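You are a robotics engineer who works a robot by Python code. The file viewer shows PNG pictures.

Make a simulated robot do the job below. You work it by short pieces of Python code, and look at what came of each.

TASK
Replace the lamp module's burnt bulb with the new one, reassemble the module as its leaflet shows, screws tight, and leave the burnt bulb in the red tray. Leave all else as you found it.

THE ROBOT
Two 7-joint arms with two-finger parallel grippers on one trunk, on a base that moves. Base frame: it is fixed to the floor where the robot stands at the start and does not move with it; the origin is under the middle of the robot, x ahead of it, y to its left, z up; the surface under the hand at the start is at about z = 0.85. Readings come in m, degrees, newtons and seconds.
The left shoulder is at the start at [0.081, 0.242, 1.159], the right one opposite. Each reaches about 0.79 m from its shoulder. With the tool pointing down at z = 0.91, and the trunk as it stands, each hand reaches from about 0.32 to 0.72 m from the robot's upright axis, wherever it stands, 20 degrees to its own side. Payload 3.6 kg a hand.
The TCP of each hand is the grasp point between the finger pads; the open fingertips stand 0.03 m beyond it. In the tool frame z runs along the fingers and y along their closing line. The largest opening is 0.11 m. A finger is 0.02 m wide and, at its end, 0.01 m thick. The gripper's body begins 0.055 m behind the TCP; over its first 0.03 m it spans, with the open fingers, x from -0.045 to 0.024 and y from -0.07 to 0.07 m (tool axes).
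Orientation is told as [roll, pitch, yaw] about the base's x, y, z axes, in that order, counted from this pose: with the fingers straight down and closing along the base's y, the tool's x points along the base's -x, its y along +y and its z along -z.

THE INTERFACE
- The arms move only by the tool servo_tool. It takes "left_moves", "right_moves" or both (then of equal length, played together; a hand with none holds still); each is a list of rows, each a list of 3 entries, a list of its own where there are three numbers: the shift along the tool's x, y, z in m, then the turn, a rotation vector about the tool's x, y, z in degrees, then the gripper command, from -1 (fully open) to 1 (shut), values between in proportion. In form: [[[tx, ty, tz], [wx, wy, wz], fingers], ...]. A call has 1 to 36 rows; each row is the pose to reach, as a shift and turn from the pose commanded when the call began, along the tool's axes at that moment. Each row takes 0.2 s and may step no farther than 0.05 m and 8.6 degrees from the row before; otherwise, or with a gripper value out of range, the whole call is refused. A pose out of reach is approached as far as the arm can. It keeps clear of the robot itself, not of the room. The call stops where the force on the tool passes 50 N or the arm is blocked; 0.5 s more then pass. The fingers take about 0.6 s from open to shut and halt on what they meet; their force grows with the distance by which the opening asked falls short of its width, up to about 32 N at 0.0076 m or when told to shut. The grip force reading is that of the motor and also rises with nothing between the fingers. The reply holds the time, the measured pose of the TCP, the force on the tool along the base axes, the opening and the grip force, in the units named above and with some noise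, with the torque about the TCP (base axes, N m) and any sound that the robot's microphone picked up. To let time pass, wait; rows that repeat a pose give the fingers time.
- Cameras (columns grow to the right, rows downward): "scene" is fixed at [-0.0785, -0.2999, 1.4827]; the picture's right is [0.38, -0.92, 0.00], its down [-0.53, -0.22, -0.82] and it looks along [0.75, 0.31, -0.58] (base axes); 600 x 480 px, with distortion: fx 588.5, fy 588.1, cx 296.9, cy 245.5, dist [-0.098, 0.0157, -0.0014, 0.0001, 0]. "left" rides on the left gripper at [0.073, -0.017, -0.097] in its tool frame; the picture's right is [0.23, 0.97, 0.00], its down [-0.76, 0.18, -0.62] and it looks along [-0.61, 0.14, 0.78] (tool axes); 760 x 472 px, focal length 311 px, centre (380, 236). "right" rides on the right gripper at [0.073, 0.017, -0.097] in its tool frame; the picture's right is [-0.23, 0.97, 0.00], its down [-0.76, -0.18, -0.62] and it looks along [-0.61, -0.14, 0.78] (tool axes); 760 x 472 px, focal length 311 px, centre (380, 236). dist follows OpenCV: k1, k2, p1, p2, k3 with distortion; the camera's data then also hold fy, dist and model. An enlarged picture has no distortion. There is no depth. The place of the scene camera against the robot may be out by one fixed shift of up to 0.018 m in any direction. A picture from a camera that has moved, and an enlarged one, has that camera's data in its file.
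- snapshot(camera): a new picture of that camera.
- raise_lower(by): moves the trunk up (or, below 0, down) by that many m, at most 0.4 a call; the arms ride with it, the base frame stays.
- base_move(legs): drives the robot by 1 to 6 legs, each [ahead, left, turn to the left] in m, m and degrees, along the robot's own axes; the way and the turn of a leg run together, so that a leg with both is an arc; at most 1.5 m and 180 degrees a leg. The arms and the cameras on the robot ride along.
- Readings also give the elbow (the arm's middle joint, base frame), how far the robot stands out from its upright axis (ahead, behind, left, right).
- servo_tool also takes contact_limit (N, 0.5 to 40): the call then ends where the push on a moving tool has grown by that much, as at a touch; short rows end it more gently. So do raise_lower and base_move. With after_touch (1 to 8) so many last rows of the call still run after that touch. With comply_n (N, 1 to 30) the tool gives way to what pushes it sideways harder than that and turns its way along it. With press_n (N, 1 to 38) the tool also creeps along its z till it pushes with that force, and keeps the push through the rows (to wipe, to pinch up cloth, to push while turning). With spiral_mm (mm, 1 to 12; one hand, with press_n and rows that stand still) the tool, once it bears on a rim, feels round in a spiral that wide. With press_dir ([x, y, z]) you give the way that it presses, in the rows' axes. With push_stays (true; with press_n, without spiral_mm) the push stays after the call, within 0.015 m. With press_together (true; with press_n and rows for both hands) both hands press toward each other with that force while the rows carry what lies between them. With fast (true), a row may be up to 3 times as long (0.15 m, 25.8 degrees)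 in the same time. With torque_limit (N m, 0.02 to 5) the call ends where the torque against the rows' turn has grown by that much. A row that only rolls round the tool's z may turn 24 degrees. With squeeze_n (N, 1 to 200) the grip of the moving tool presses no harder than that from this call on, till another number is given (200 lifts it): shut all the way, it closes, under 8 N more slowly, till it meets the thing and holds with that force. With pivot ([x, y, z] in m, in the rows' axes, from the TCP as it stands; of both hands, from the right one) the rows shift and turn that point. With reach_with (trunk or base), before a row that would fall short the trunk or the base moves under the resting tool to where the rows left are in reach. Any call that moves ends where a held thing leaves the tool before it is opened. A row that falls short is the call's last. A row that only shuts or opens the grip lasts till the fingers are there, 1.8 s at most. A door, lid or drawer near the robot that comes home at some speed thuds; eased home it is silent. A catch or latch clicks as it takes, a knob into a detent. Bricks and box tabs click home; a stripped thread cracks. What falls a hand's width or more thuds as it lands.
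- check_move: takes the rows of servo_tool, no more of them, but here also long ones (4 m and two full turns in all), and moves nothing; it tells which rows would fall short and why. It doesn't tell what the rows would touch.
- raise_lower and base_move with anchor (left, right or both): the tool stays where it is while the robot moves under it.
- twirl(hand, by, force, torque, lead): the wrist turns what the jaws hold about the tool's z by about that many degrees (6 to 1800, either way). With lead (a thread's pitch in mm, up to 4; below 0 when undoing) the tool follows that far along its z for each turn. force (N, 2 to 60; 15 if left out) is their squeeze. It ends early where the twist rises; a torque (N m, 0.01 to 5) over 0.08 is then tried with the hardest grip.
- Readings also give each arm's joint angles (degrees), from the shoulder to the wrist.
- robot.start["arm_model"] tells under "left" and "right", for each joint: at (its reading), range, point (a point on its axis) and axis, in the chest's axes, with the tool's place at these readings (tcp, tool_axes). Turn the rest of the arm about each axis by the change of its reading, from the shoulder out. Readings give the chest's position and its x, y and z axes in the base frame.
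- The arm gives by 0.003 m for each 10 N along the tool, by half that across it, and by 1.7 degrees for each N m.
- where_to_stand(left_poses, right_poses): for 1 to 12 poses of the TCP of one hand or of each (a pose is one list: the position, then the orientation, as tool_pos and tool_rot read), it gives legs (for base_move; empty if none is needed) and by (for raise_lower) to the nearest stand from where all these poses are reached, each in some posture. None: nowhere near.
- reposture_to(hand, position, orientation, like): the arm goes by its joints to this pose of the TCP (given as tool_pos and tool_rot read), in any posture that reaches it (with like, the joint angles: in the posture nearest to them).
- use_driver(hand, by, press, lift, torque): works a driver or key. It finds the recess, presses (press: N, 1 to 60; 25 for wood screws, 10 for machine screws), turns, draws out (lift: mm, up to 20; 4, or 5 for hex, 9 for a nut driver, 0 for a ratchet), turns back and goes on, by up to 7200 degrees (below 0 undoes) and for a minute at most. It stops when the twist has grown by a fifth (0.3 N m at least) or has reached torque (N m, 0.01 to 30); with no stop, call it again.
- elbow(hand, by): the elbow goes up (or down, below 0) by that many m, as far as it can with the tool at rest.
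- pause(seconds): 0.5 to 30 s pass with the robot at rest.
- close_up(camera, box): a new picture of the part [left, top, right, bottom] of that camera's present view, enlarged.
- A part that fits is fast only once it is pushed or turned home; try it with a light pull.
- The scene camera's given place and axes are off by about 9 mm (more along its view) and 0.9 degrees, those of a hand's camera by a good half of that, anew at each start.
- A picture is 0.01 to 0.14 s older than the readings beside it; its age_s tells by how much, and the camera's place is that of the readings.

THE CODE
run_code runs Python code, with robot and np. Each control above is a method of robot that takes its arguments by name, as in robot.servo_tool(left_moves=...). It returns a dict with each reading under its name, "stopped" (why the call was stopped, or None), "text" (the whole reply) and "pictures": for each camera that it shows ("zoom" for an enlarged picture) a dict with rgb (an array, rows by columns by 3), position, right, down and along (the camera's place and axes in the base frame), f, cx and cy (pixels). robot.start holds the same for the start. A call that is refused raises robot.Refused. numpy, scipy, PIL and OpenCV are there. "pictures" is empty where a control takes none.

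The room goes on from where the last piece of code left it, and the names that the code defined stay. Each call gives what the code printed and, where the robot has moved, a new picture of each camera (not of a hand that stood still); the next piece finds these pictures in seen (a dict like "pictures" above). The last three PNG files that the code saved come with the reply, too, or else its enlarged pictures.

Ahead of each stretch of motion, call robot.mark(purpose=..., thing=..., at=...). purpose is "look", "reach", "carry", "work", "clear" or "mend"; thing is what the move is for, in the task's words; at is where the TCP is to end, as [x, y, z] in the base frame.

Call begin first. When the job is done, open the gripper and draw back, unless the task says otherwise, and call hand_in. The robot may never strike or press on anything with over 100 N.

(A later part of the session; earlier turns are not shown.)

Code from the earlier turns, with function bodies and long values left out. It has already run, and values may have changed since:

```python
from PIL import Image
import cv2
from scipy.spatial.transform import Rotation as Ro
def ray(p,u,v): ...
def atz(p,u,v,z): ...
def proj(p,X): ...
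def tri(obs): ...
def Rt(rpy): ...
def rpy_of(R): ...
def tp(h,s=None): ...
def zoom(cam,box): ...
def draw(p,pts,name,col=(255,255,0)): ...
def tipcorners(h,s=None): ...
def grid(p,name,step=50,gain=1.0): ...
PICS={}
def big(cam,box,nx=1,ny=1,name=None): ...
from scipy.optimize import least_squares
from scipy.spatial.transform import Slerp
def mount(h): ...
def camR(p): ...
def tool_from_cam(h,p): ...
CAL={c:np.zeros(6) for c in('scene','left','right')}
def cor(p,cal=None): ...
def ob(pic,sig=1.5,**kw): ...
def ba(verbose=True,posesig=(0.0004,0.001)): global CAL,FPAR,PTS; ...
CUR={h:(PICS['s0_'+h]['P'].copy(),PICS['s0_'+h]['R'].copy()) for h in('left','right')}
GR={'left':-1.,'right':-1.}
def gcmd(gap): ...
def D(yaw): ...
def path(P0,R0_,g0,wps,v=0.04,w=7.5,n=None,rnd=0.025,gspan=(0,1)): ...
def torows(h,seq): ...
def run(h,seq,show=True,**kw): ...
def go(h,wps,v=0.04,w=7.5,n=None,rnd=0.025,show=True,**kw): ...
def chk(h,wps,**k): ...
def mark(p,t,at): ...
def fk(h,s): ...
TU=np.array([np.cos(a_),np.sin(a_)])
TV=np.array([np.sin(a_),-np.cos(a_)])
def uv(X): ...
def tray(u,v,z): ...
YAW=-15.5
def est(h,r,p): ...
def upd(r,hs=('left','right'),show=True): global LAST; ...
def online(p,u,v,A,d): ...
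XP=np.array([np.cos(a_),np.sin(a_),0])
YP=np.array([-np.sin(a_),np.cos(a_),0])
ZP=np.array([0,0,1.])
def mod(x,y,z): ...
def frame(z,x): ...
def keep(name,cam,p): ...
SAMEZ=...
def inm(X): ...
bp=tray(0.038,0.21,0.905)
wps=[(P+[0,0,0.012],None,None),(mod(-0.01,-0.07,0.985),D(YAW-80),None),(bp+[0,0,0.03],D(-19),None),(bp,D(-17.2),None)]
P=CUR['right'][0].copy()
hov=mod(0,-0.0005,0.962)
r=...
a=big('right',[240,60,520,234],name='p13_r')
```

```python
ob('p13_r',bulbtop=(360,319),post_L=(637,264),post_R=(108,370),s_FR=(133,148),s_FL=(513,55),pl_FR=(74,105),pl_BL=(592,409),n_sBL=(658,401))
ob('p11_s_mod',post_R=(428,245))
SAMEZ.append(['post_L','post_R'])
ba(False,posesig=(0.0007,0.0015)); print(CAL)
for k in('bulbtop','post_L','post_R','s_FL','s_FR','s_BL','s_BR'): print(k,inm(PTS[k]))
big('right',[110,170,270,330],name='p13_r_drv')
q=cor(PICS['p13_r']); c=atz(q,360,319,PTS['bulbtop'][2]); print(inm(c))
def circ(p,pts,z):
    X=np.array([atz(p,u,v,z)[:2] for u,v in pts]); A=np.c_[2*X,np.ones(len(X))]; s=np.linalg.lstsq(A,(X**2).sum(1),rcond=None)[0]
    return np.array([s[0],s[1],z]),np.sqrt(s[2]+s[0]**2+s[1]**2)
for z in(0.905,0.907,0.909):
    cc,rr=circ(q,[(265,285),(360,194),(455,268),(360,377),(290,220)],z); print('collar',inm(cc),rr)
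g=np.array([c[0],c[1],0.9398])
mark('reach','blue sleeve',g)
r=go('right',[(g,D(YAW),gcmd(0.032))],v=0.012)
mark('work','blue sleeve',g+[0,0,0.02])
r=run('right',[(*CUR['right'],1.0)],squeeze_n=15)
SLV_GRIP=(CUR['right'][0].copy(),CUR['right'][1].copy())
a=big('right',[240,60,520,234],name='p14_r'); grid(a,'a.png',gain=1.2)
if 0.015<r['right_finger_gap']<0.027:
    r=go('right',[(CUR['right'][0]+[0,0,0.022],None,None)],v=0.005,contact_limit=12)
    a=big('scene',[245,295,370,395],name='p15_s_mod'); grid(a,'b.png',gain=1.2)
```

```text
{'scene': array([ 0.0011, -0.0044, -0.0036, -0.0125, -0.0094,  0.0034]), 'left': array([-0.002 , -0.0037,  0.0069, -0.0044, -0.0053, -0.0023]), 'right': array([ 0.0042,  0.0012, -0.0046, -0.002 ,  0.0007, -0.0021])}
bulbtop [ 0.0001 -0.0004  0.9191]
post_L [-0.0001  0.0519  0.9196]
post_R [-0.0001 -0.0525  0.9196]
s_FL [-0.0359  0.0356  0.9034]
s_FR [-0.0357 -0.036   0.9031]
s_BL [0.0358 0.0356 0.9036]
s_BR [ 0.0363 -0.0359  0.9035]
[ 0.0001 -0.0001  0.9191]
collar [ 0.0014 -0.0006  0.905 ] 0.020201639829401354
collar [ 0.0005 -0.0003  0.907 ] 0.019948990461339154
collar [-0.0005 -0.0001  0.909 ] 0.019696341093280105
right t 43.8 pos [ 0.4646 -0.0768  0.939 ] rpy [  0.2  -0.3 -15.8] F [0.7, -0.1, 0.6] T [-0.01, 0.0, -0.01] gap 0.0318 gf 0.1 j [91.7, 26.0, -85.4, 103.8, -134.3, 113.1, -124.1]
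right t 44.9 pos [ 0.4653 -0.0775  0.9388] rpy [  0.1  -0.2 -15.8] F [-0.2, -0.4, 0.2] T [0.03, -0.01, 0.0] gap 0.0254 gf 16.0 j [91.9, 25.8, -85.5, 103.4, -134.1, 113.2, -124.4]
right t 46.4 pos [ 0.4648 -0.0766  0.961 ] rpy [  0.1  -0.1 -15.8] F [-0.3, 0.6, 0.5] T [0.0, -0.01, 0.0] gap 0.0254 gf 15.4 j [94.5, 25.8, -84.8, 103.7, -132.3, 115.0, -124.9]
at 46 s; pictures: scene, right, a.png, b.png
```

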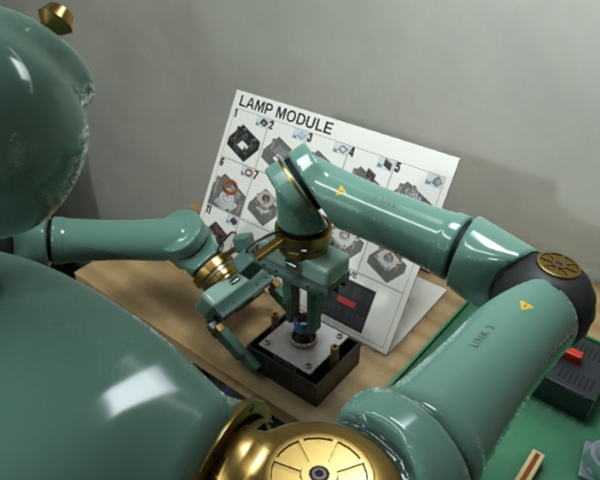

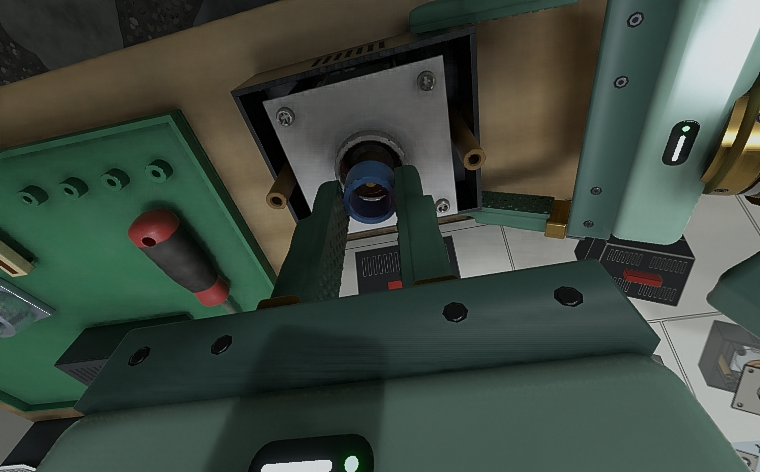

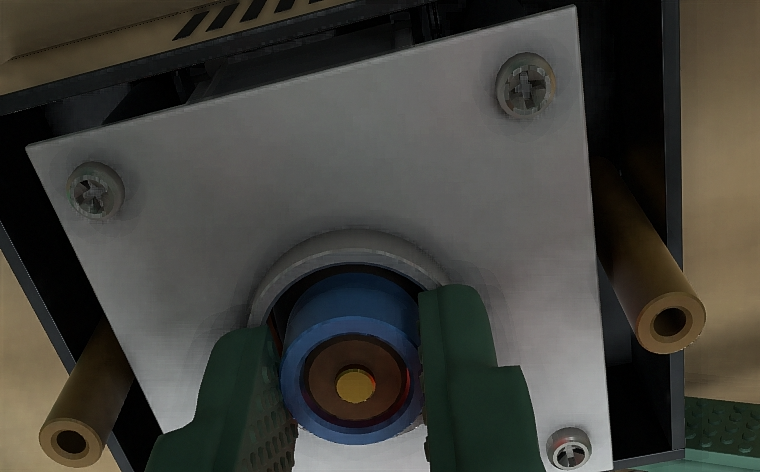

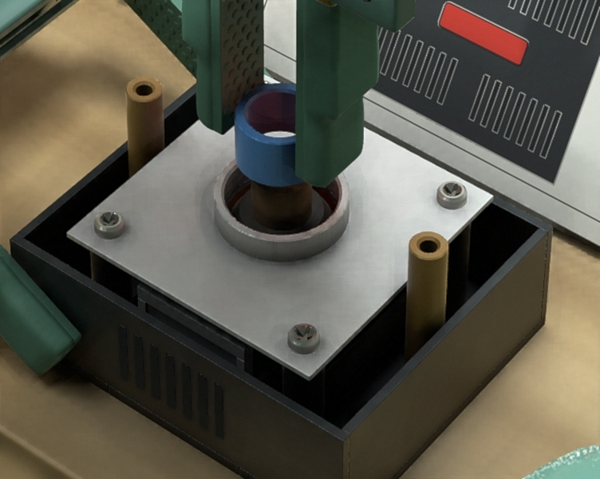

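```python
P=CUR['right'][0].copy()
sp=tray(0.098,0.135,0.899)
mark('carry','blue sleeve',sp-[0,0,0.007])
r=go('right',[(P+[0,0,0.02],None,None),(mod(0.01,-0.09,0.982),None,None),(sp+[0,0.005,0.04],D(-17.2),None),(sp,D(-17.2),None)],rnd=0.02)
a=big('right',[430,110,700,278],name='p16_r_drv'); grid(a,'a.png',gain=1.4)
keep('p16_r','right',robot.snapshot(camera='right')['pictures']['right'])
P=CUR['right'][0].copy()
r=go('right',[(P-[0,0,0.012],None,None)],v=0.003,contact_limit=3)
SLV_LAY=(CUR['right'][0].copy(),CUR['right'][1].copy())
P=CUR['right'][0].copy()
if r['stopped'] and abs(P[2]-0.892)<0.004:
    mark('clear','blue sleeve',P+[0,0,0.04])
    run('right',[(P,CUR['right'][1],gcmd(0.046))],show=False)
    a=big('right',[240,60,520,234],name='p17_r'); grid(a,'c.png',gain=1.2)
```

```text
right t 48.9 pos [ 0.4447 -0.3385  0.9004] rpy [  0.4  -0.1 -17.1] F [1.2, 0.7, -0.1] T [0.01, 0.01, -0.01] gap 0.0254 gf 15.4 j [87.8, 68.3, -88.0, 113.0, -128.3, 99.7, -148.6]
right t 50.5 pos [ 0.4453 -0.3372  0.8911] rpy [  0.4  -0.1 -17.1] F [0.3, -0.1, 0.8] T [-0.05, 0.02, -0.02] gap 0.0254 gf 16.0 j [86.6, 67.9, -88.3, 112.4, -128.6, 98.3, -147.9]
STOPPED: stopped in row 6 (right hand): the force on the tool changed by as much as was asked; the commanded pose now lies on the row's line, as far along as the tool got
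  >> ["stopped in row 6 (right hand): the force on the tool changed by as much as was asked; the commanded pose now lies on the row's line, as far along as the tool got"]
at 51 s; pictures: scene, right, a.png, c.png
```

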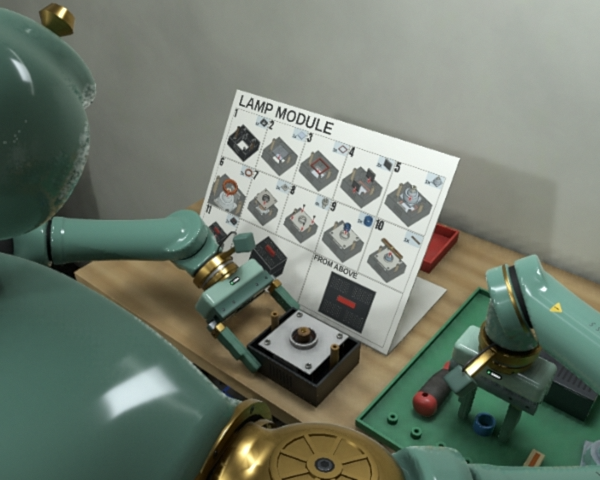

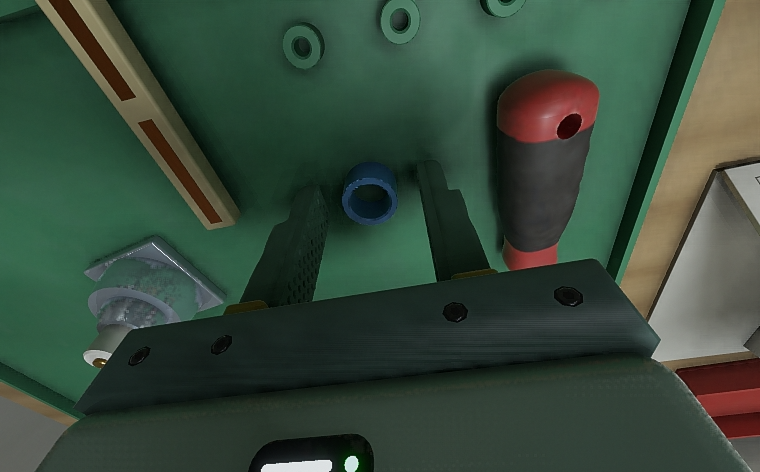

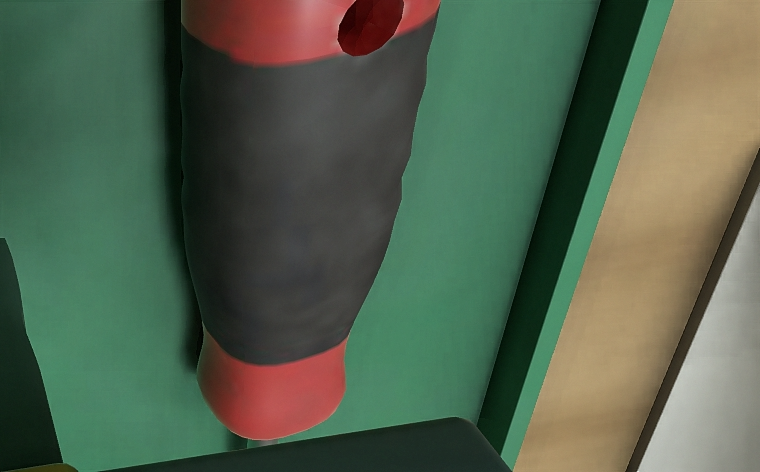

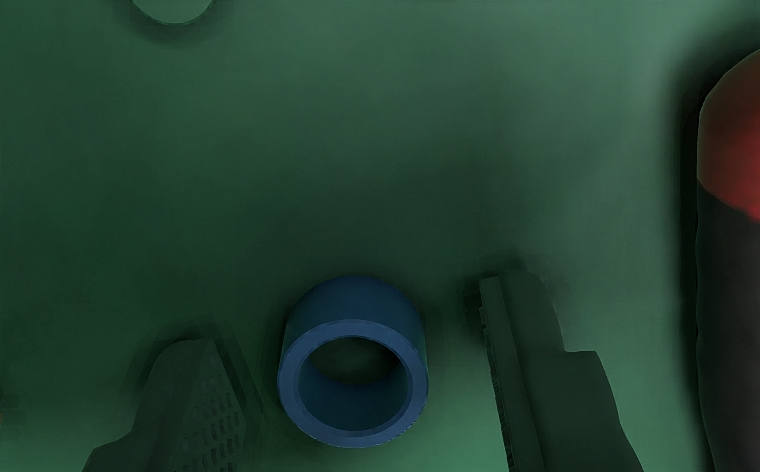

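```python
def projN(p,X):
    d=X-p['position']; z=d@p['along']; x=d@p['right']/z; y=d@p['down']/z
    if p.get('dist') is not None and np.any(p['dist']):
        k1,k2,p1,p2,k3=p['dist']; r2=x*x+y*y; s=1+k1*r2+k2*r2*r2+k3*r2**3
        x,y=x*s+2*p1*x*y+p2*(r2+2*x*x),y*s+p1*(r2+2*y*y)+2*p2*x*y
    return p['cx']+p['f']*x,p['cy']+p.get('fy',p['f'])*y
def ortho(p,O,ex,ey,rx,ry,res,gain=1.3,step=0.01):
    xs=np.arange(rx[0],rx[1],res); ys=np.arange(ry[0],ry[1],res)
    X=np.array(O)+xs[None,:,None]*np.array(ex)+ys[:,None,None]*np.array(ey)
    u,v=projN(cor(p),X)
    im=cv2.remap(np.ascontiguousarray(p['rgb']),u.astype(np.float32),v.astype(np.float32),cv2.INTER_CUBIC)
    im=np.clip(im*float(gain),0,255).astype(np.uint8)
    if step:
        for a in np.arange(np.ceil(rx[0]/step)*step,rx[1],step):
            for b in np.arange(np.ceil(ry[0]/step)*step,ry[1],step):
                cv2.circle(im,(int(round((a-rx[0])/res)),int(round((b-ry[0])/res))),1,(255,255,0),-1)
            cv2.putText(im,str(int(round(a*1000))),(int((a-rx[0])/res)-8,10),0,0.3,(255,255,255),1)
        for b in np.arange(np.ceil(ry[0]/step)*step,ry[1],step): cv2.putText(im,str(int(round(b*1000))),(0,int((b-ry[0])/res)+3),0,0.3,(255,255,255),1)
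    return im
keep('p17_rf','right',seen['right']); big('right',[40,210,250,380],name='p17_r_bulb')
U3=np.array([*TU,0]);V3=np.array([*TV,0])
ims=[ortho(PICS[n],tray(0,0,0.868),U3,V3,(0.04,0.29),(0.025,0.095),0.00025) for n in('p17_rf','s0_right','p5_s_drv','p13_r_drv')]
Image.fromarray(np.vstack(ims)).save('a.png')
print(tri([(cor(PICS['p5_s_drv']),401,120),(cor(PICS['s0_right']),375.5,285)]), PTS['dhole'],uv(PTS['dhole']))
```

```text
(array([ 0.6358, -0.3139,  0.8521]), [0.0012120426010413274, 0.0012120426010410405]) [ 0.4462 -0.256   0.8843] [0.0764 0.0569]
at 51 s; pictures: a.png
```

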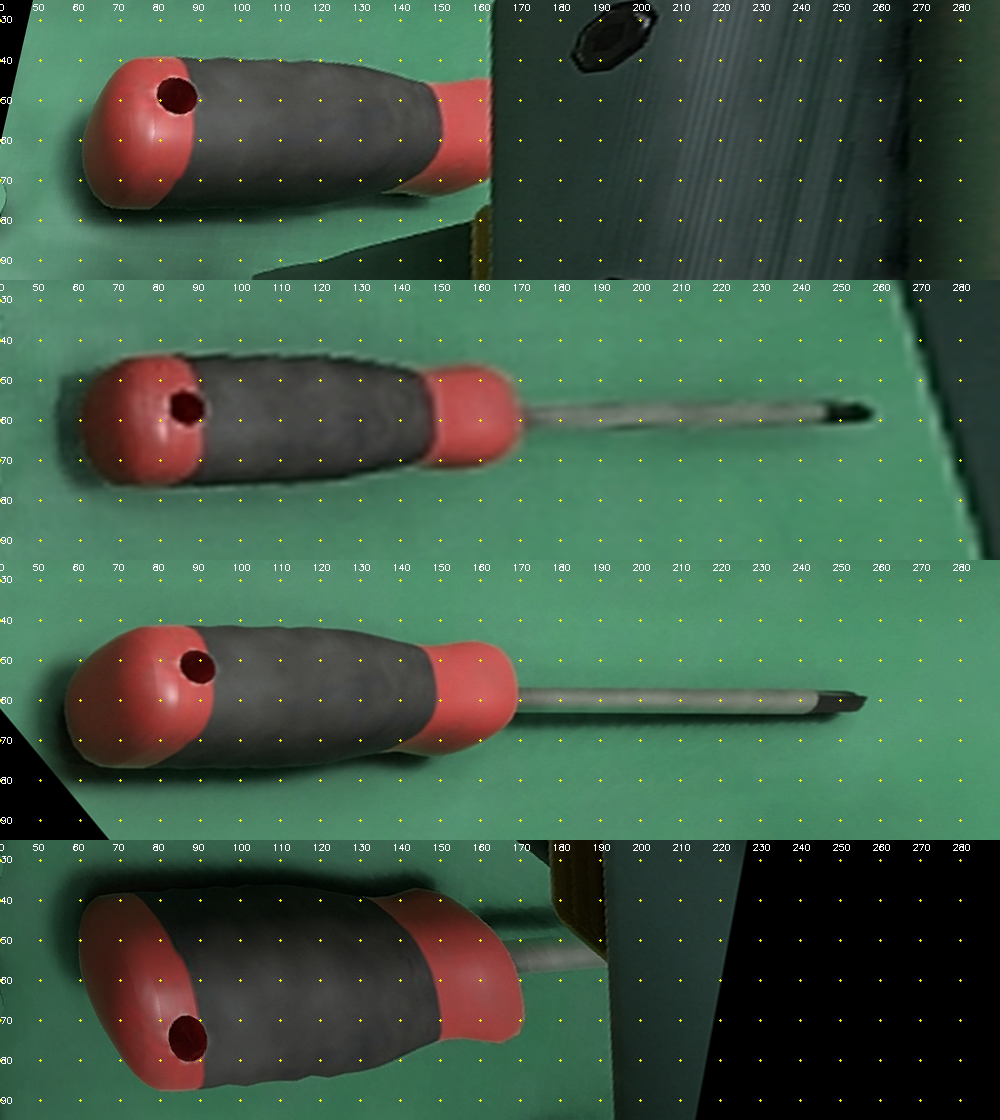

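```python
def seq2(wl,wr,vl=0.04,vr=0.04,w=7.5,rl=0.025,rr=0.025):
    a=path(*CUR['left'],GR['left'],wl,vl,w,None,rl); b=path(*CUR['right'],GR['right'],wr,vr,w,None,rr); n=max(len(a),len(b))
    return path(*CUR['left'],GR['left'],wl,vl,w,n,rl),path(*CUR['right'],GR['right'],wr,vr,w,n,rr)
def run2(a,b,**kw):
    r=robot.servo_tool(left_moves=torows('left',a),right_moves=torows('right',b),**kw); GR['left']=a[-1][2]; GR['right']=b[-1][2]; return upd(r)
def chk2(a,b): return robot.check_move(left_moves=torows('left',a),right_moves=torows('right',b))['text']
tl=np.radians(4.6); DAX=U3*np.cos(tl)-ZP*np.sin(tl)       # driver axis, handle -> tip
RD=frame(-ZP*np.cos(tl)-U3*np.sin(tl),-DAX)
dg=tray(0.150,0.060,0.8648)-0.0200*RD[:,2]
print(dg,rpy_of(RD))
Pr=CUR['right'][0].copy(); Pl,Rl=CUR['left'][0].copy(),CUR['left'][1].copy()
wr=[(Pr+[0,0,0.043],None,None),(dg+[0,0,0.046],RD,gcmd(0.046)),(dg,RD,None)]
b=path(*CUR['right'],GR['right'],wr,0.022,7.5,None,0.018)
a=[(Pl,Rl,0.),(Pl,Rl,-1.),(Pl,Rl,-1.)]+path(Pl,Rl,-1.,[(Pl+0.04*YP+[0,0,0.02],None,None),(Pl+0.07*YP+[0,0,0.07],None,None)],0.03,7.5,len(b)-3)
print(len(a),len(b),chk2(a,b))
mark('reach','screwdriver',dg)
r=run2(a,b)
a=big('right',[200,0,560,270],name='p18_r'); grid(a,'a.png',gain=1.3)
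```

```text
[ 0.5171 -0.2811  0.8847] [ -0.    4.6 -17.2]
10 10 every row is in reach
left t 53.6 pos [0.5009 0.0516 0.9458] rpy [ 0.2 59.8 74.6] F [0.2, 0.9, 0.2] T [-0.01, 0.01, -0.04] gap 0.1101 gf 0.0 j [78.6, 36.7, -79.1, 86.0, 149.9, -71.2, 124.5]
right t 53.6 pos [ 0.5172 -0.2822  0.8852] rpy [ -0.1   4.5 -17.2] F [-1.3, -0.5, 1.2] T [0.05, 0.02, 0.03] gap 0.0461 gf 0.1 j [88.3, 49.5, -88.4, 92.1, -126.1, 103.0, -152.4]
at 54 s; pictures: scene, right, left, a.png
```

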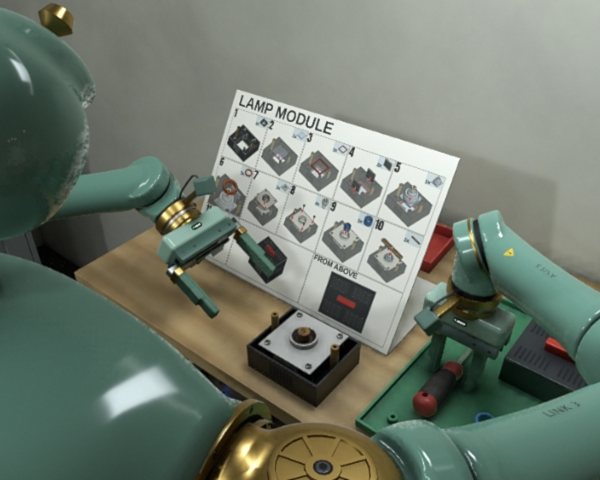

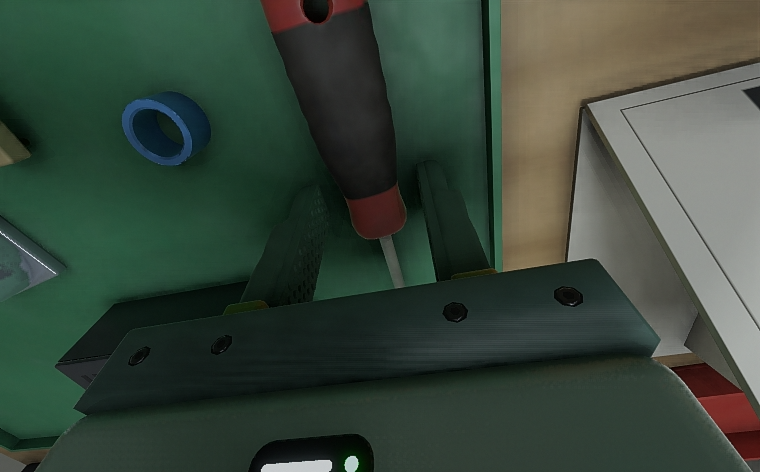

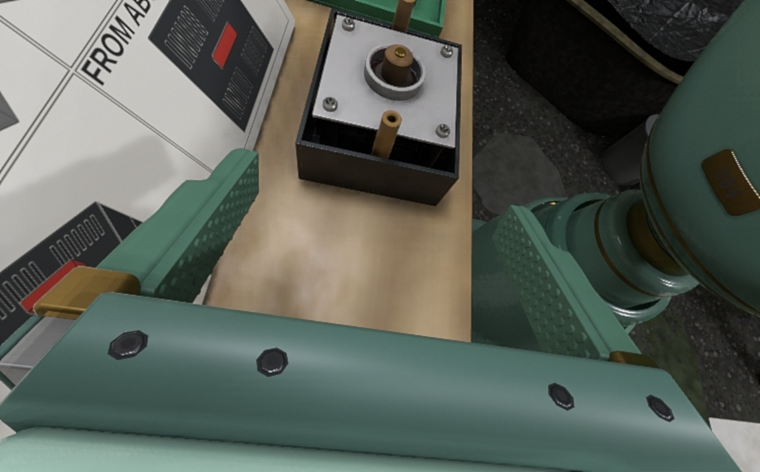

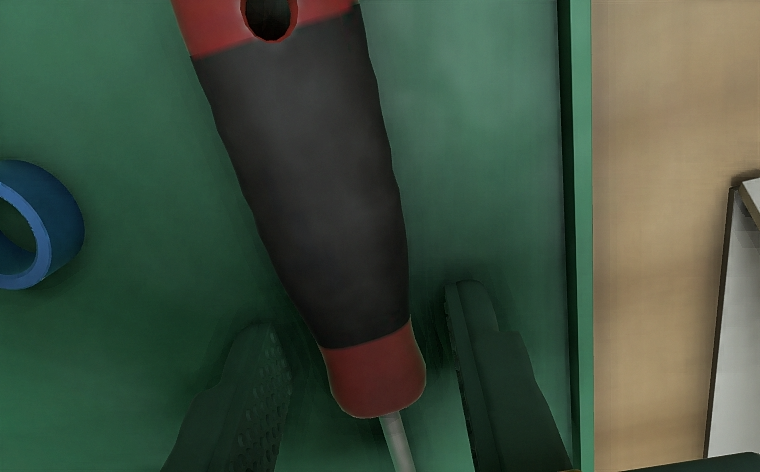

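```python
a=big('left',[270,0,500,210],name='p18_l'); grid(a,'a.png',gain=1.2)
a=big('scene',[245,295,370,395],name='p18_s_mod'); grid(a,'b.png',gain=1.2)
mark('work','screwdriver',dg)
r=run('right',[(*CUR['right'],1.0)],squeeze_n=200)
DRV_GRIP=(CUR['right'][0].copy(),CUR['right'][1].copy())
a=big('right',[200,0,560,300],name='p19_r'); grid(a,'c.png',gain=1.5)
Pr,Rr=CUR['right']; Pl,Rl=CUR['left']
RHO=frame(YP,ZP)
HX=mod(0,-0.045,1.075)              # point of the driver's axis between the right pads
ho=HX-0.020*RHO[:,2]
mid=Slerp([0,1],Ro.from_matrix([Rr,RHO]))
wr=[(Pr+[0,0,0.06],None,None),(Pr*0.75+ho*0.25+[0,0,0.085],mid(0.25).as_matrix(),None),(ho,RHO,None)]
lo=HX+[0,0,0.058+0.075]
wl=[(mod(-0.02,0.12,1.10),Slerp([0,1],Ro.from_matrix([Rl,D(YAW)]))(0.5).as_matrix(),gcmd(0.07)),(lo+0.02*YP+[0,0,0.005],D(YAW),gcmd(0.052))]
a,b=seq2(wl,wr); print(len(a),chk2(a,b))
for P,R,g in b: print(inm(P),inm(P+R@np.array([-0.124,0,0.02])),inm(P+R@np.array([0.086,0,0.02])))
```

```text
right t 54.1 pos [ 0.5173 -0.2821  0.8862] rpy [ -0.    4.4 -17.1] F [0.6, 0.5, 1.8] T [0.02, -0.05, 0.0] gap 0.0263 gf 32.4 j [88.4, 49.6, -88.4, 92.2, -126.1, 103.0, -152.5]
19 every row is in reach
[ 0.1053 -0.1839  0.9074] [ 0.2273 -0.1872  0.878 ] [ 0.018  -0.1815  0.894 ]
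[ 0.1042 -0.1827  0.9427] [ 0.2263 -0.186   0.9132] [ 0.017  -0.1803  0.9293]
[ 0.0988 -0.1766  0.964 ] [ 0.218  -0.1866  0.9256] [ 0.0113 -0.1669  0.9571]
[ 0.0923 -0.1692  0.9819] [ 0.2075 -0.185   0.9344] [ 0.0055 -0.1527  0.9821]
[ 0.0858 -0.1618  0.9997] [ 0.1959 -0.1824  0.943 ] [ 0.0008 -0.1391  1.0074]
[ 0.0792 -0.1545  1.0158] [ 0.1834 -0.1788  0.9499] [-0.003  -0.1262  1.0312]
[ 0.0727 -0.1471  1.0229] [ 0.17   -0.174   0.9481] [-0.0058 -0.1141  1.0462]
[ 0.0662 -0.1397  1.0276] [ 0.1558 -0.168   0.9442] [-0.0078 -0.1029  1.0587]
[ 0.0597 -0.1324  1.0322] [ 0.141  -0.1608  0.9408] [-0.0089 -0.0927  1.0712]
[ 0.0532 -0.125   1.0369] [ 0.1257 -0.1524  0.9381] [-0.0094 -0.0834  1.0834]
[ 0.0466 -0.1177  1.0416] [ 0.11   -0.1428  0.9361] [-0.0092 -0.0752  1.0952]
[ 0.0401 -0.1103  1.0463] [ 0.094  -0.132   0.9349] [-0.0085 -0.068   1.1067]
[ 0.0336 -0.1029  1.0509] [ 0.078  -0.1202  0.9347] [-0.0074 -0.0618  1.1175]
[ 0.0271 -0.0956  1.0556] [ 0.0621 -0.1073  0.9356] [-0.006  -0.0567  1.1277]
[ 0.0205 -0.0882  1.0603] [ 0.0464 -0.0935  0.9375] [-0.0044 -0.0525  1.1371]
[ 0.014  -0.0808  1.065 ] [ 0.0311 -0.0788  0.9405] [-0.0029 -0.0492  1.1456]
[ 0.0075 -0.0735  1.0696] [ 0.0163 -0.0634  0.9447] [-0.0014 -0.0468  1.1533]
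[ 0.0023 -0.0676  1.0734] [ 0.0048 -0.0507  0.9489] [-0.0004 -0.0454  1.1588]
[-0.    -0.065  1.075] [-0.    -0.045  0.951] [ 0.    -0.045  1.161]
at 54 s; pictures: scene, right, a.png, b.png, c.png
```

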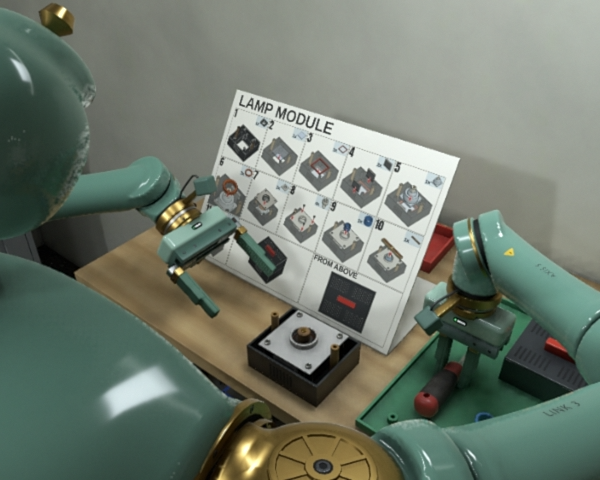

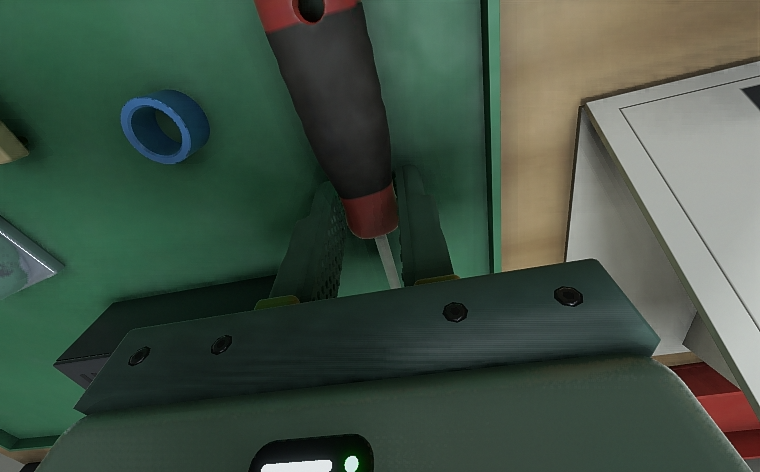

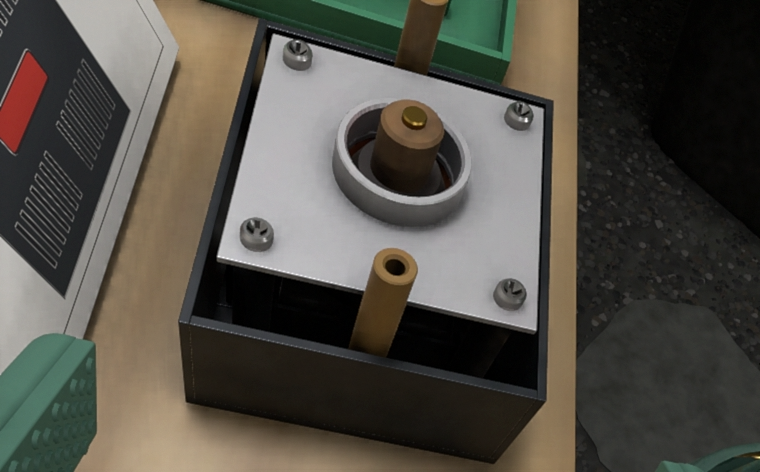

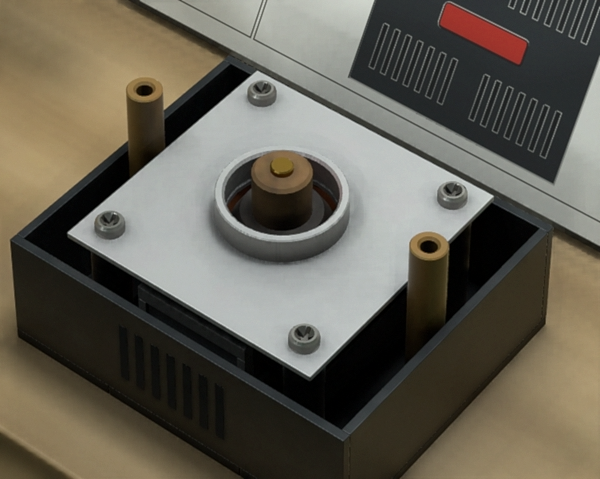

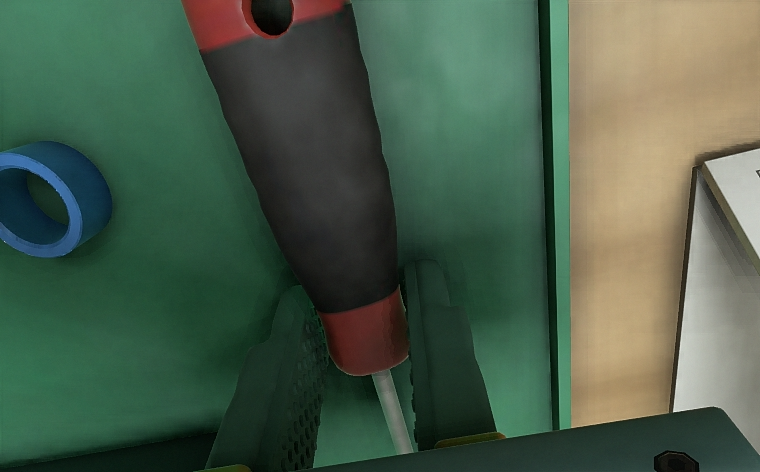

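```python
ob('p18_l',s_BL=(256,229),s_FL=(511,289),s_FR=(519,112),s_BR=(296,50),post_L=(396,266),bulbtop=(414,116),pl_BL=(218,257),pl_FL=(536,329),pl_BR=(273,35),pl_FR=(544,109),n_sBL=(178,320),n_sFL=(547,400),n_sFR=(553,100),n_sBR=(260,20))
ob('p14_r',s_FR=(93,195),s_FL=(528,88),s_BL=(570,453),post_L=(670,322),post_R=(71,442),pl_FR=(25,146),pl_FL=(576,5),bulbtop=(356,386))
ba(False,posesig=(0.0007,0.0015)); print(CAL)
for k in('bulbtop','post_L','post_R','s_FL','s_FR','s_BL','s_BR'): print(k,inm(PTS[k]))
HX=mod(0,-0.04,1.085); ho=HX-0.020*RHO[:,2]
wr=[(Pr+[0,0,0.06],None,None),(Pr*0.75+ho*0.25+[0,0,0.085],mid(0.25).as_matrix(),None),(ho,RHO,None)]
lo=HX+[0,0,0.058+0.072]
wl=[(mod(-0.02,0.12,1.12),Slerp([0,1],Ro.from_matrix([Rl,D(YAW)]))(0.55).as_matrix(),gcmd(0.07)),(lo+0.03*YP+[0,0,0.006],None,None),(lo,D(YAW),gcmd(0.052))]
wl[1]=(wl[1][0],Slerp([0,1],Ro.from_matrix([Rl,D(YAW)]))(0.95).as_matrix(),gcmd(0.055))
a,b=seq2(wl,wr); c=chk2(a,b); print(len(a),c)
if c.startswith('every'):
    mark('carry','screwdriver',ho)
    r=run2(a,b)
```

```text
{'scene': array([ 0.0011, -0.0042, -0.0034, -0.0123, -0.0093,  0.0034]), 'left': array([-0.0018, -0.0031,  0.0071,  0.0006, -0.0062, -0.002 ]), 'right': array([ 0.0042,  0.0011, -0.0046, -0.0022,  0.0006, -0.002 ])}
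bulbtop [ 0.0002 -0.0003  0.9192]
post_L [0.     0.0519 0.9195]
post_R [-0.     -0.0525  0.9194]
s_FL [-0.0357  0.0356  0.9032]
s_FR [-0.0356 -0.036   0.9029]
s_BL [0.036  0.0356 0.9034]
s_BR [ 0.0365 -0.0359  0.9033]
19 left hand would fall short: row 14, 15, 16, 17 (row 14: joint 5 at its end (1 is at the shoulder); short by 0.013 m and 3.0 degrees; another posture of the arm reaches the last pose; with reach_with the robot looks for a place from which the rows are in reach)
at 54 s; pictures: scene
```

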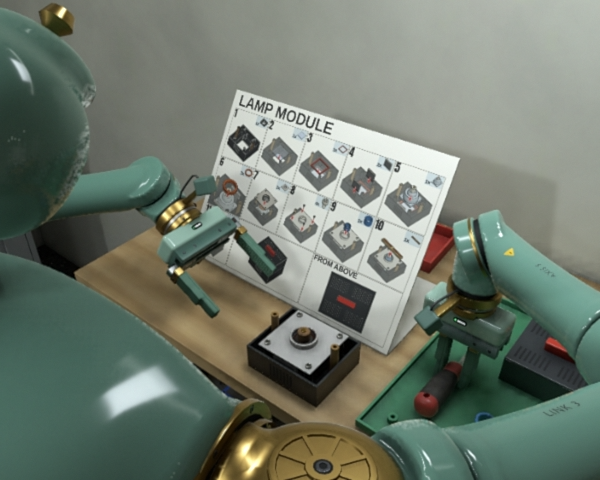

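```python
sl_=Slerp([0,1],Ro.from_matrix([Rl,D(YAW)]))
def plan_ho(x,y,z,f1,z1):
    HX=mod(x,y,z); ho=HX-0.020*RHO[:,2]
    wr=[(Pr+[0,0,0.06],None,None),(Pr*0.75+ho*0.25+[0,0,0.085],mid(0.25).as_matrix(),None),(ho,RHO,None)]
    lo=HX+[0,0,0.058+0.07]
    wl=[(mod(x,0.12,z1),sl_(f1).as_matrix(),gcmd(0.07)),(lo+0.035*YP+[0,0,0.003],sl_(0.97).as_matrix(),gcmd(0.055)),(lo,D(YAW),gcmd(0.052))]
    return HX,ho,seq2(wl,wr)
for args in [(0,-0.04,1.075,0.55,1.12),(0,-0.04,1.075,0.8,1.08),(0,0,1.075,0.55,1.12),(0,0,1.075,0.8,1.08),(-0.036,-0.036,1.065,0.55,1.12),(-0.036,-0.036,1.065,0.8,1.08),(0.036,-0.036,1.065,0.7,1.1),(-0.036,0.036,1.075,0.7,1.1)]:
    HX,ho,(a,b)=plan_ho(*args); print(args,len(a),chk2(a,b)[:150])
```

```text
(0, -0.04, 1.075, 0.55, 1.12) 19 every row is in reach
(0, -0.04, 1.075, 0.8, 1.08) 19 every row is in reach
(0, 0, 1.075, 0.55, 1.12) 19 left hand would fall short: row 15, 16 (row 15: joint 5 at its end (1 is at the shoulder); short by 0.016 m and 5.0 degrees; another posture of the ar
(0, 0, 1.075, 0.8, 1.08) 19 every row is in reach
(-0.036, -0.036, 1.065, 0.55, 1.12) 19 every row is in reach
(-0.036, -0.036, 1.065, 0.8, 1.08) 19 every row is in reach
(0.036, -0.036, 1.065, 0.7, 1.1) 19 every row is in reach
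(-0.036, 0.036, 1.075, 0.7, 1.1) 19 left hand would fall short: row 16, 17, 18 (row 16: joint 5 at its end (1 is at the shoulder); short by 0.007 m and 2.0 degrees; another posture of th
at 54 s; pictures: scene
```

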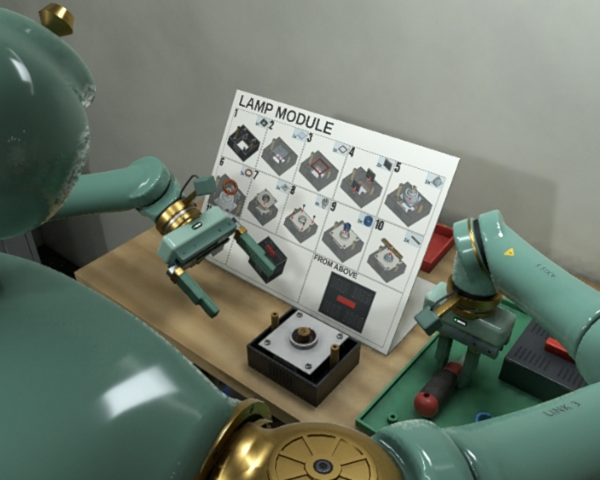

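```python
HX,ho,(a,b)=plan_ho(-0.036,-0.036,1.072,0.7,1.10); c=chk2(a,b); print(c)
print(min((P+R@np.array([-0.124,0,0.02]))[2] for P,R,g in b[6:]))
if c.startswith('every'):
    mark('carry','screwdriver',ho)
    r=run2(a,b)
```

```text
every row is in reach
0.9326931669784181
left t 58.5 pos [ 0.4213 -0.0988  1.2034] rpy [ -0.1  -0.1 -15.7] F [0.0, -0.1, 0.8] T [0.03, -0.01, 0.02] gap 0.0524 gf 0.1 j [126.5, -8.7, -77.8, 66.1, 162.9, -136.1, 116.4]
right t 58.5 pos [ 0.4154 -0.1217  1.0691] rpy [ -53.5   89.8 -159. ] F [0.0, 0.6, -1.8] T [-0.04, -0.03, 0.01] gap 0.0263 gf 32.1 j [38.4, 65.7, -39.2, 131.2, -47.5, 25.9, -75.5]
at 58 s; pictures: scene, right, left
```

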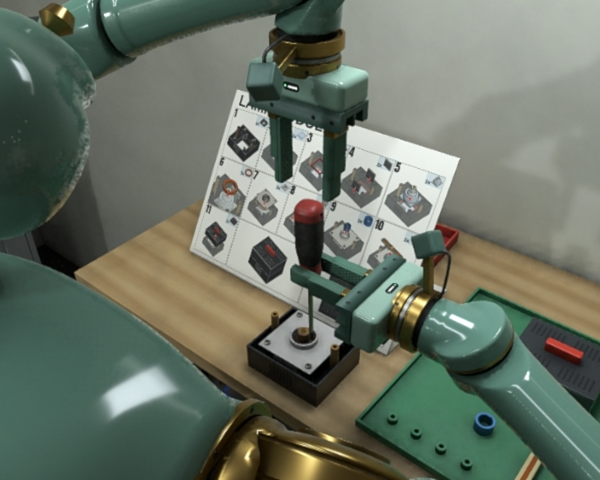

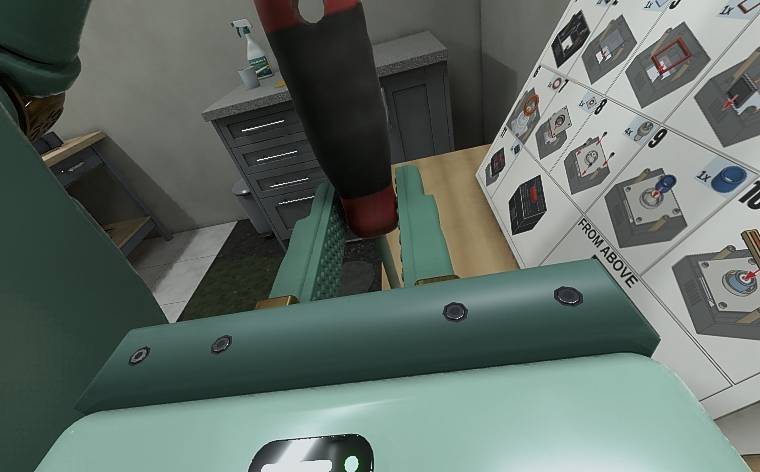

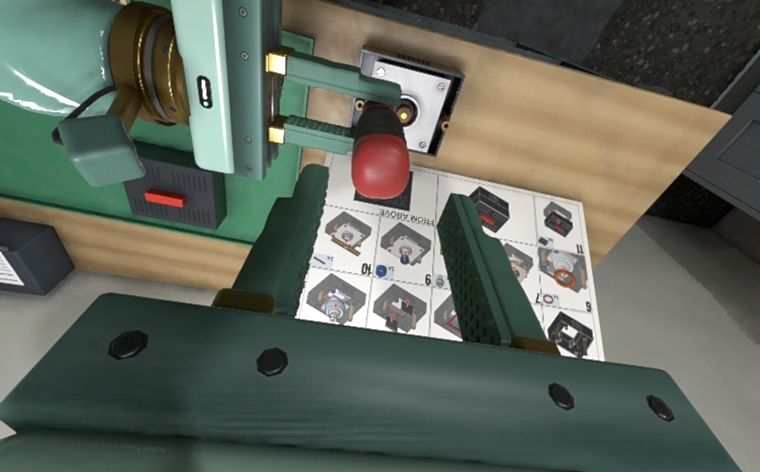

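```python
a=big('scene',[240,165,400,350],name='p20_s')
b=big('left',[290,35,490,215],name='p20_l')
c=big('right',[200,0,560,300],name='p20_r')
big('scene',[275,290,350,350],name='p20_s_tip')
Rr=CUR['right'][1]; ax0=CUR['right'][0]+Rr@np.array([0,0,0.02])
def ov(p,pts,name,gain=1.3):
    im=np.clip(p['rgb']*float(gain),0,255).astype(np.uint8).copy()
    for X in pts:
        u,v=proj(cor(p),X); cv2.drawMarker(im,(int(round(u)),int(round(v))),(255,255,0),cv2.MARKER_CROSS,7,1)
    Image.fromarray(im).save(name)
pts=[ax0+Rr[:,0]*s for s in(0.086,0.07,0.04,0,-0.017,-0.05,-0.08,-0.11,-0.124)]
ov(a,pts,'a.png');ov(b,pts,'b.png');ov(c,pts,'c.png',1.6)
print(inm(ax0),Rr[:,0]@XP,Rr[:,0]@YP,inm(CUR['left'][0]))
```

```text
[-0.0358 -0.0365  1.0691] 0.002647869277711192 0.0019602935699501237 [-0.0363 -0.0329  1.2034]
at 58 s; pictures: a.png, b.png, c.png
```

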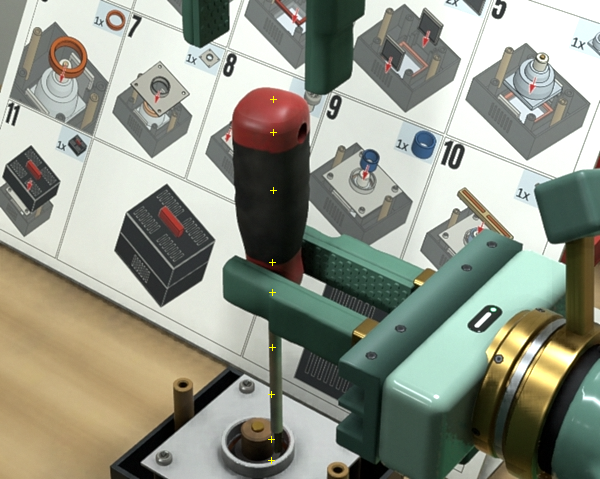

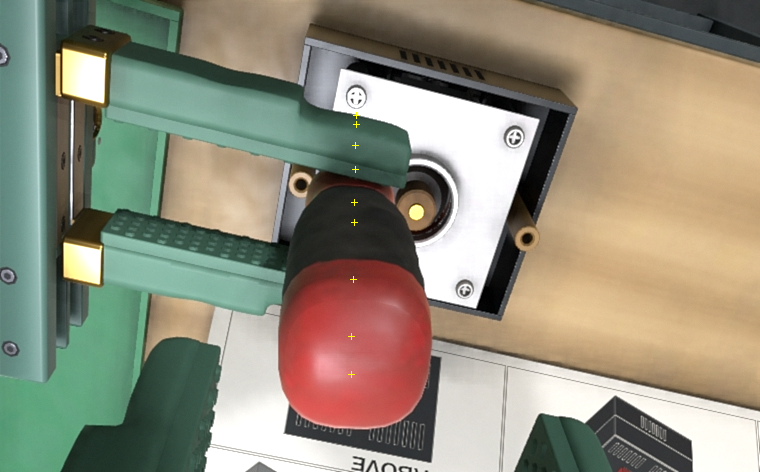

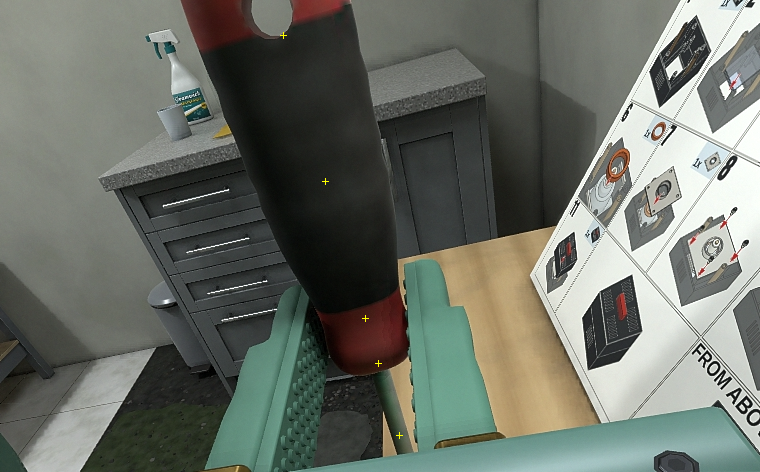

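```python
def edges(p,row,c0,c1):
    g=p['rgb'][row-1:row+2].astype(float).mean(0); d=np.linalg.norm(g[2:]-g[:-2],axis=1)
    out=[]
    for c in(c0,c1):
        i=c-5+np.argmax(d[c-6:c+5]); w=d[i-2:i+1]; out.append(i+(w[2]-w[0])/w.sum())
    return out
L=[]
for n,rows,s in (('p20_r',[(60,203,360),(100,215,372),(150,235,382),(200,257,391),(260,287,398),(390,377,397),(440,391,409)],1.0),('p20_l',[(380,282,429),(350,279,431),(320,280,428),(260,287,416),(220,297,408)],1.0),('p20_s',[(150,233,309),(190,235,308),(230,240,305),(340,270,280),(400,271,282)],0.5)):
    for row,c0,c1 in rows:
        e=edges(PICS[n],row,c0,c1); q=cor(PICS[n]); d=ray(q,e[0],row)[1]+ray(q,e[1],row)[1]; L.append((n,q['position'],d/np.linalg.norm(d),s)); print(n,row,np.round(e,1))
def res(x):
    A=mod(x[0],x[1],1.1); a=ZP+x[2]*XP+x[3]*YP
    return [s*((A-o)@np.cross(a,d))/np.linalg.norm(np.cross(a,d))*1e3 for n,o,d,s in L]
s=least_squares(res,[-0.036,-0.036,0,0]); print(s.x,np.degrees(s.x[2:]),s.fun.round(2))
ov(PICS['p20_s_tip'],[mod(s.x[0],s.x[1],1.1)+(ZP+s.x[2]*XP+s.x[3]*YP)*(z-1.1) for z in(0.96,0.955,0.95,0.945,0.94)],'a.png',1.2)
```

```text
p20_r 60 [202.3 362.8]
p20_r 100 [219.  371.2]
p20_r 150 [238.8 383.1]
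p20_r 200 [258.9 393.1]
p20_r 260 [285.6 397.1]
p20_r 390 [376.1 395.1]
p20_r 440 [392.3 414.5]
p20_l 380 [280.  426.3]
p20_l 350 [277.8 430.8]
p20_l 320 [279.  430.1]
p20_l 260 [286.3 418.1]
p20_l 220 [297.8 405.8]
p20_s 150 [233.  309.3]
p20_s 190 [235.  309.2]
p20_s 230 [239.  304.1]
p20_s 340 [268.7 280.9]
p20_s 400 [269.8 281.8]
[-0.0366 -0.0368 -0.0148  0.0132] [-0.8455  0.7556] [ 0.26  0.21  0.2  -0.   -0.96 -0.21  0.48  0.24 -0.07 -0.23  0.03 -0.05
  0.07  0.1  -0.17  0.1   0.06]
at 58 s; pictures: a.png
```

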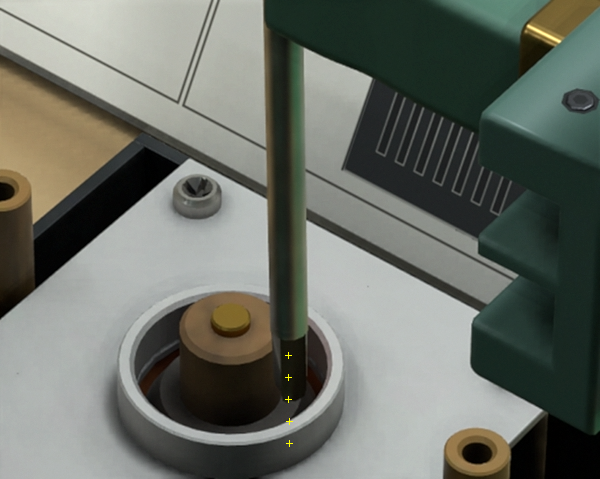

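```python
dax=ZP+s.x[2]*XP+s.x[3]*YP; dax/=np.linalg.norm(dax); dA=mod(s.x[0],s.x[1],1.1)
RLD=frame(-dax,-XP)
lg=dA+dax*0.022
mark('reach','screwdriver',lg)
r=go('left',[(dA+dax*0.075,RLD,None),(lg,RLD,gcmd(0.044))],v=0.02)
P,R=CUR['left']; print(R.T@(lg-P),R.T@dax)
b=big('left',[230,60,530,300],name='p21_l')
a=big('scene',[240,140,400,300],name='p21_s')
pts=[P+R[:,2]*t for t in(-0.033,-0.015,0,0.015,0.03,0.05,0.08,0.12,0.174)]
ov(b,pts,'a.png');ov(a,pts,'b.png')
```

```text
left t 60.5 pos [ 0.42   -0.1053  1.1201] rpy [ -0.8  -1.  -15.2] F [-0.2, 0.5, 0.2] T [0.01, -0.01, -0.02] gap 0.0444 gf 0.0 j [114.9, -6.7, -78.2, 77.9, 147.0, -126.9, 117.3]
[ 0.0011  0.003  -0.0019] [-0.0019 -0.0002 -1.    ]
at 61 s; pictures: scene, right, left, a.png, b.png
```

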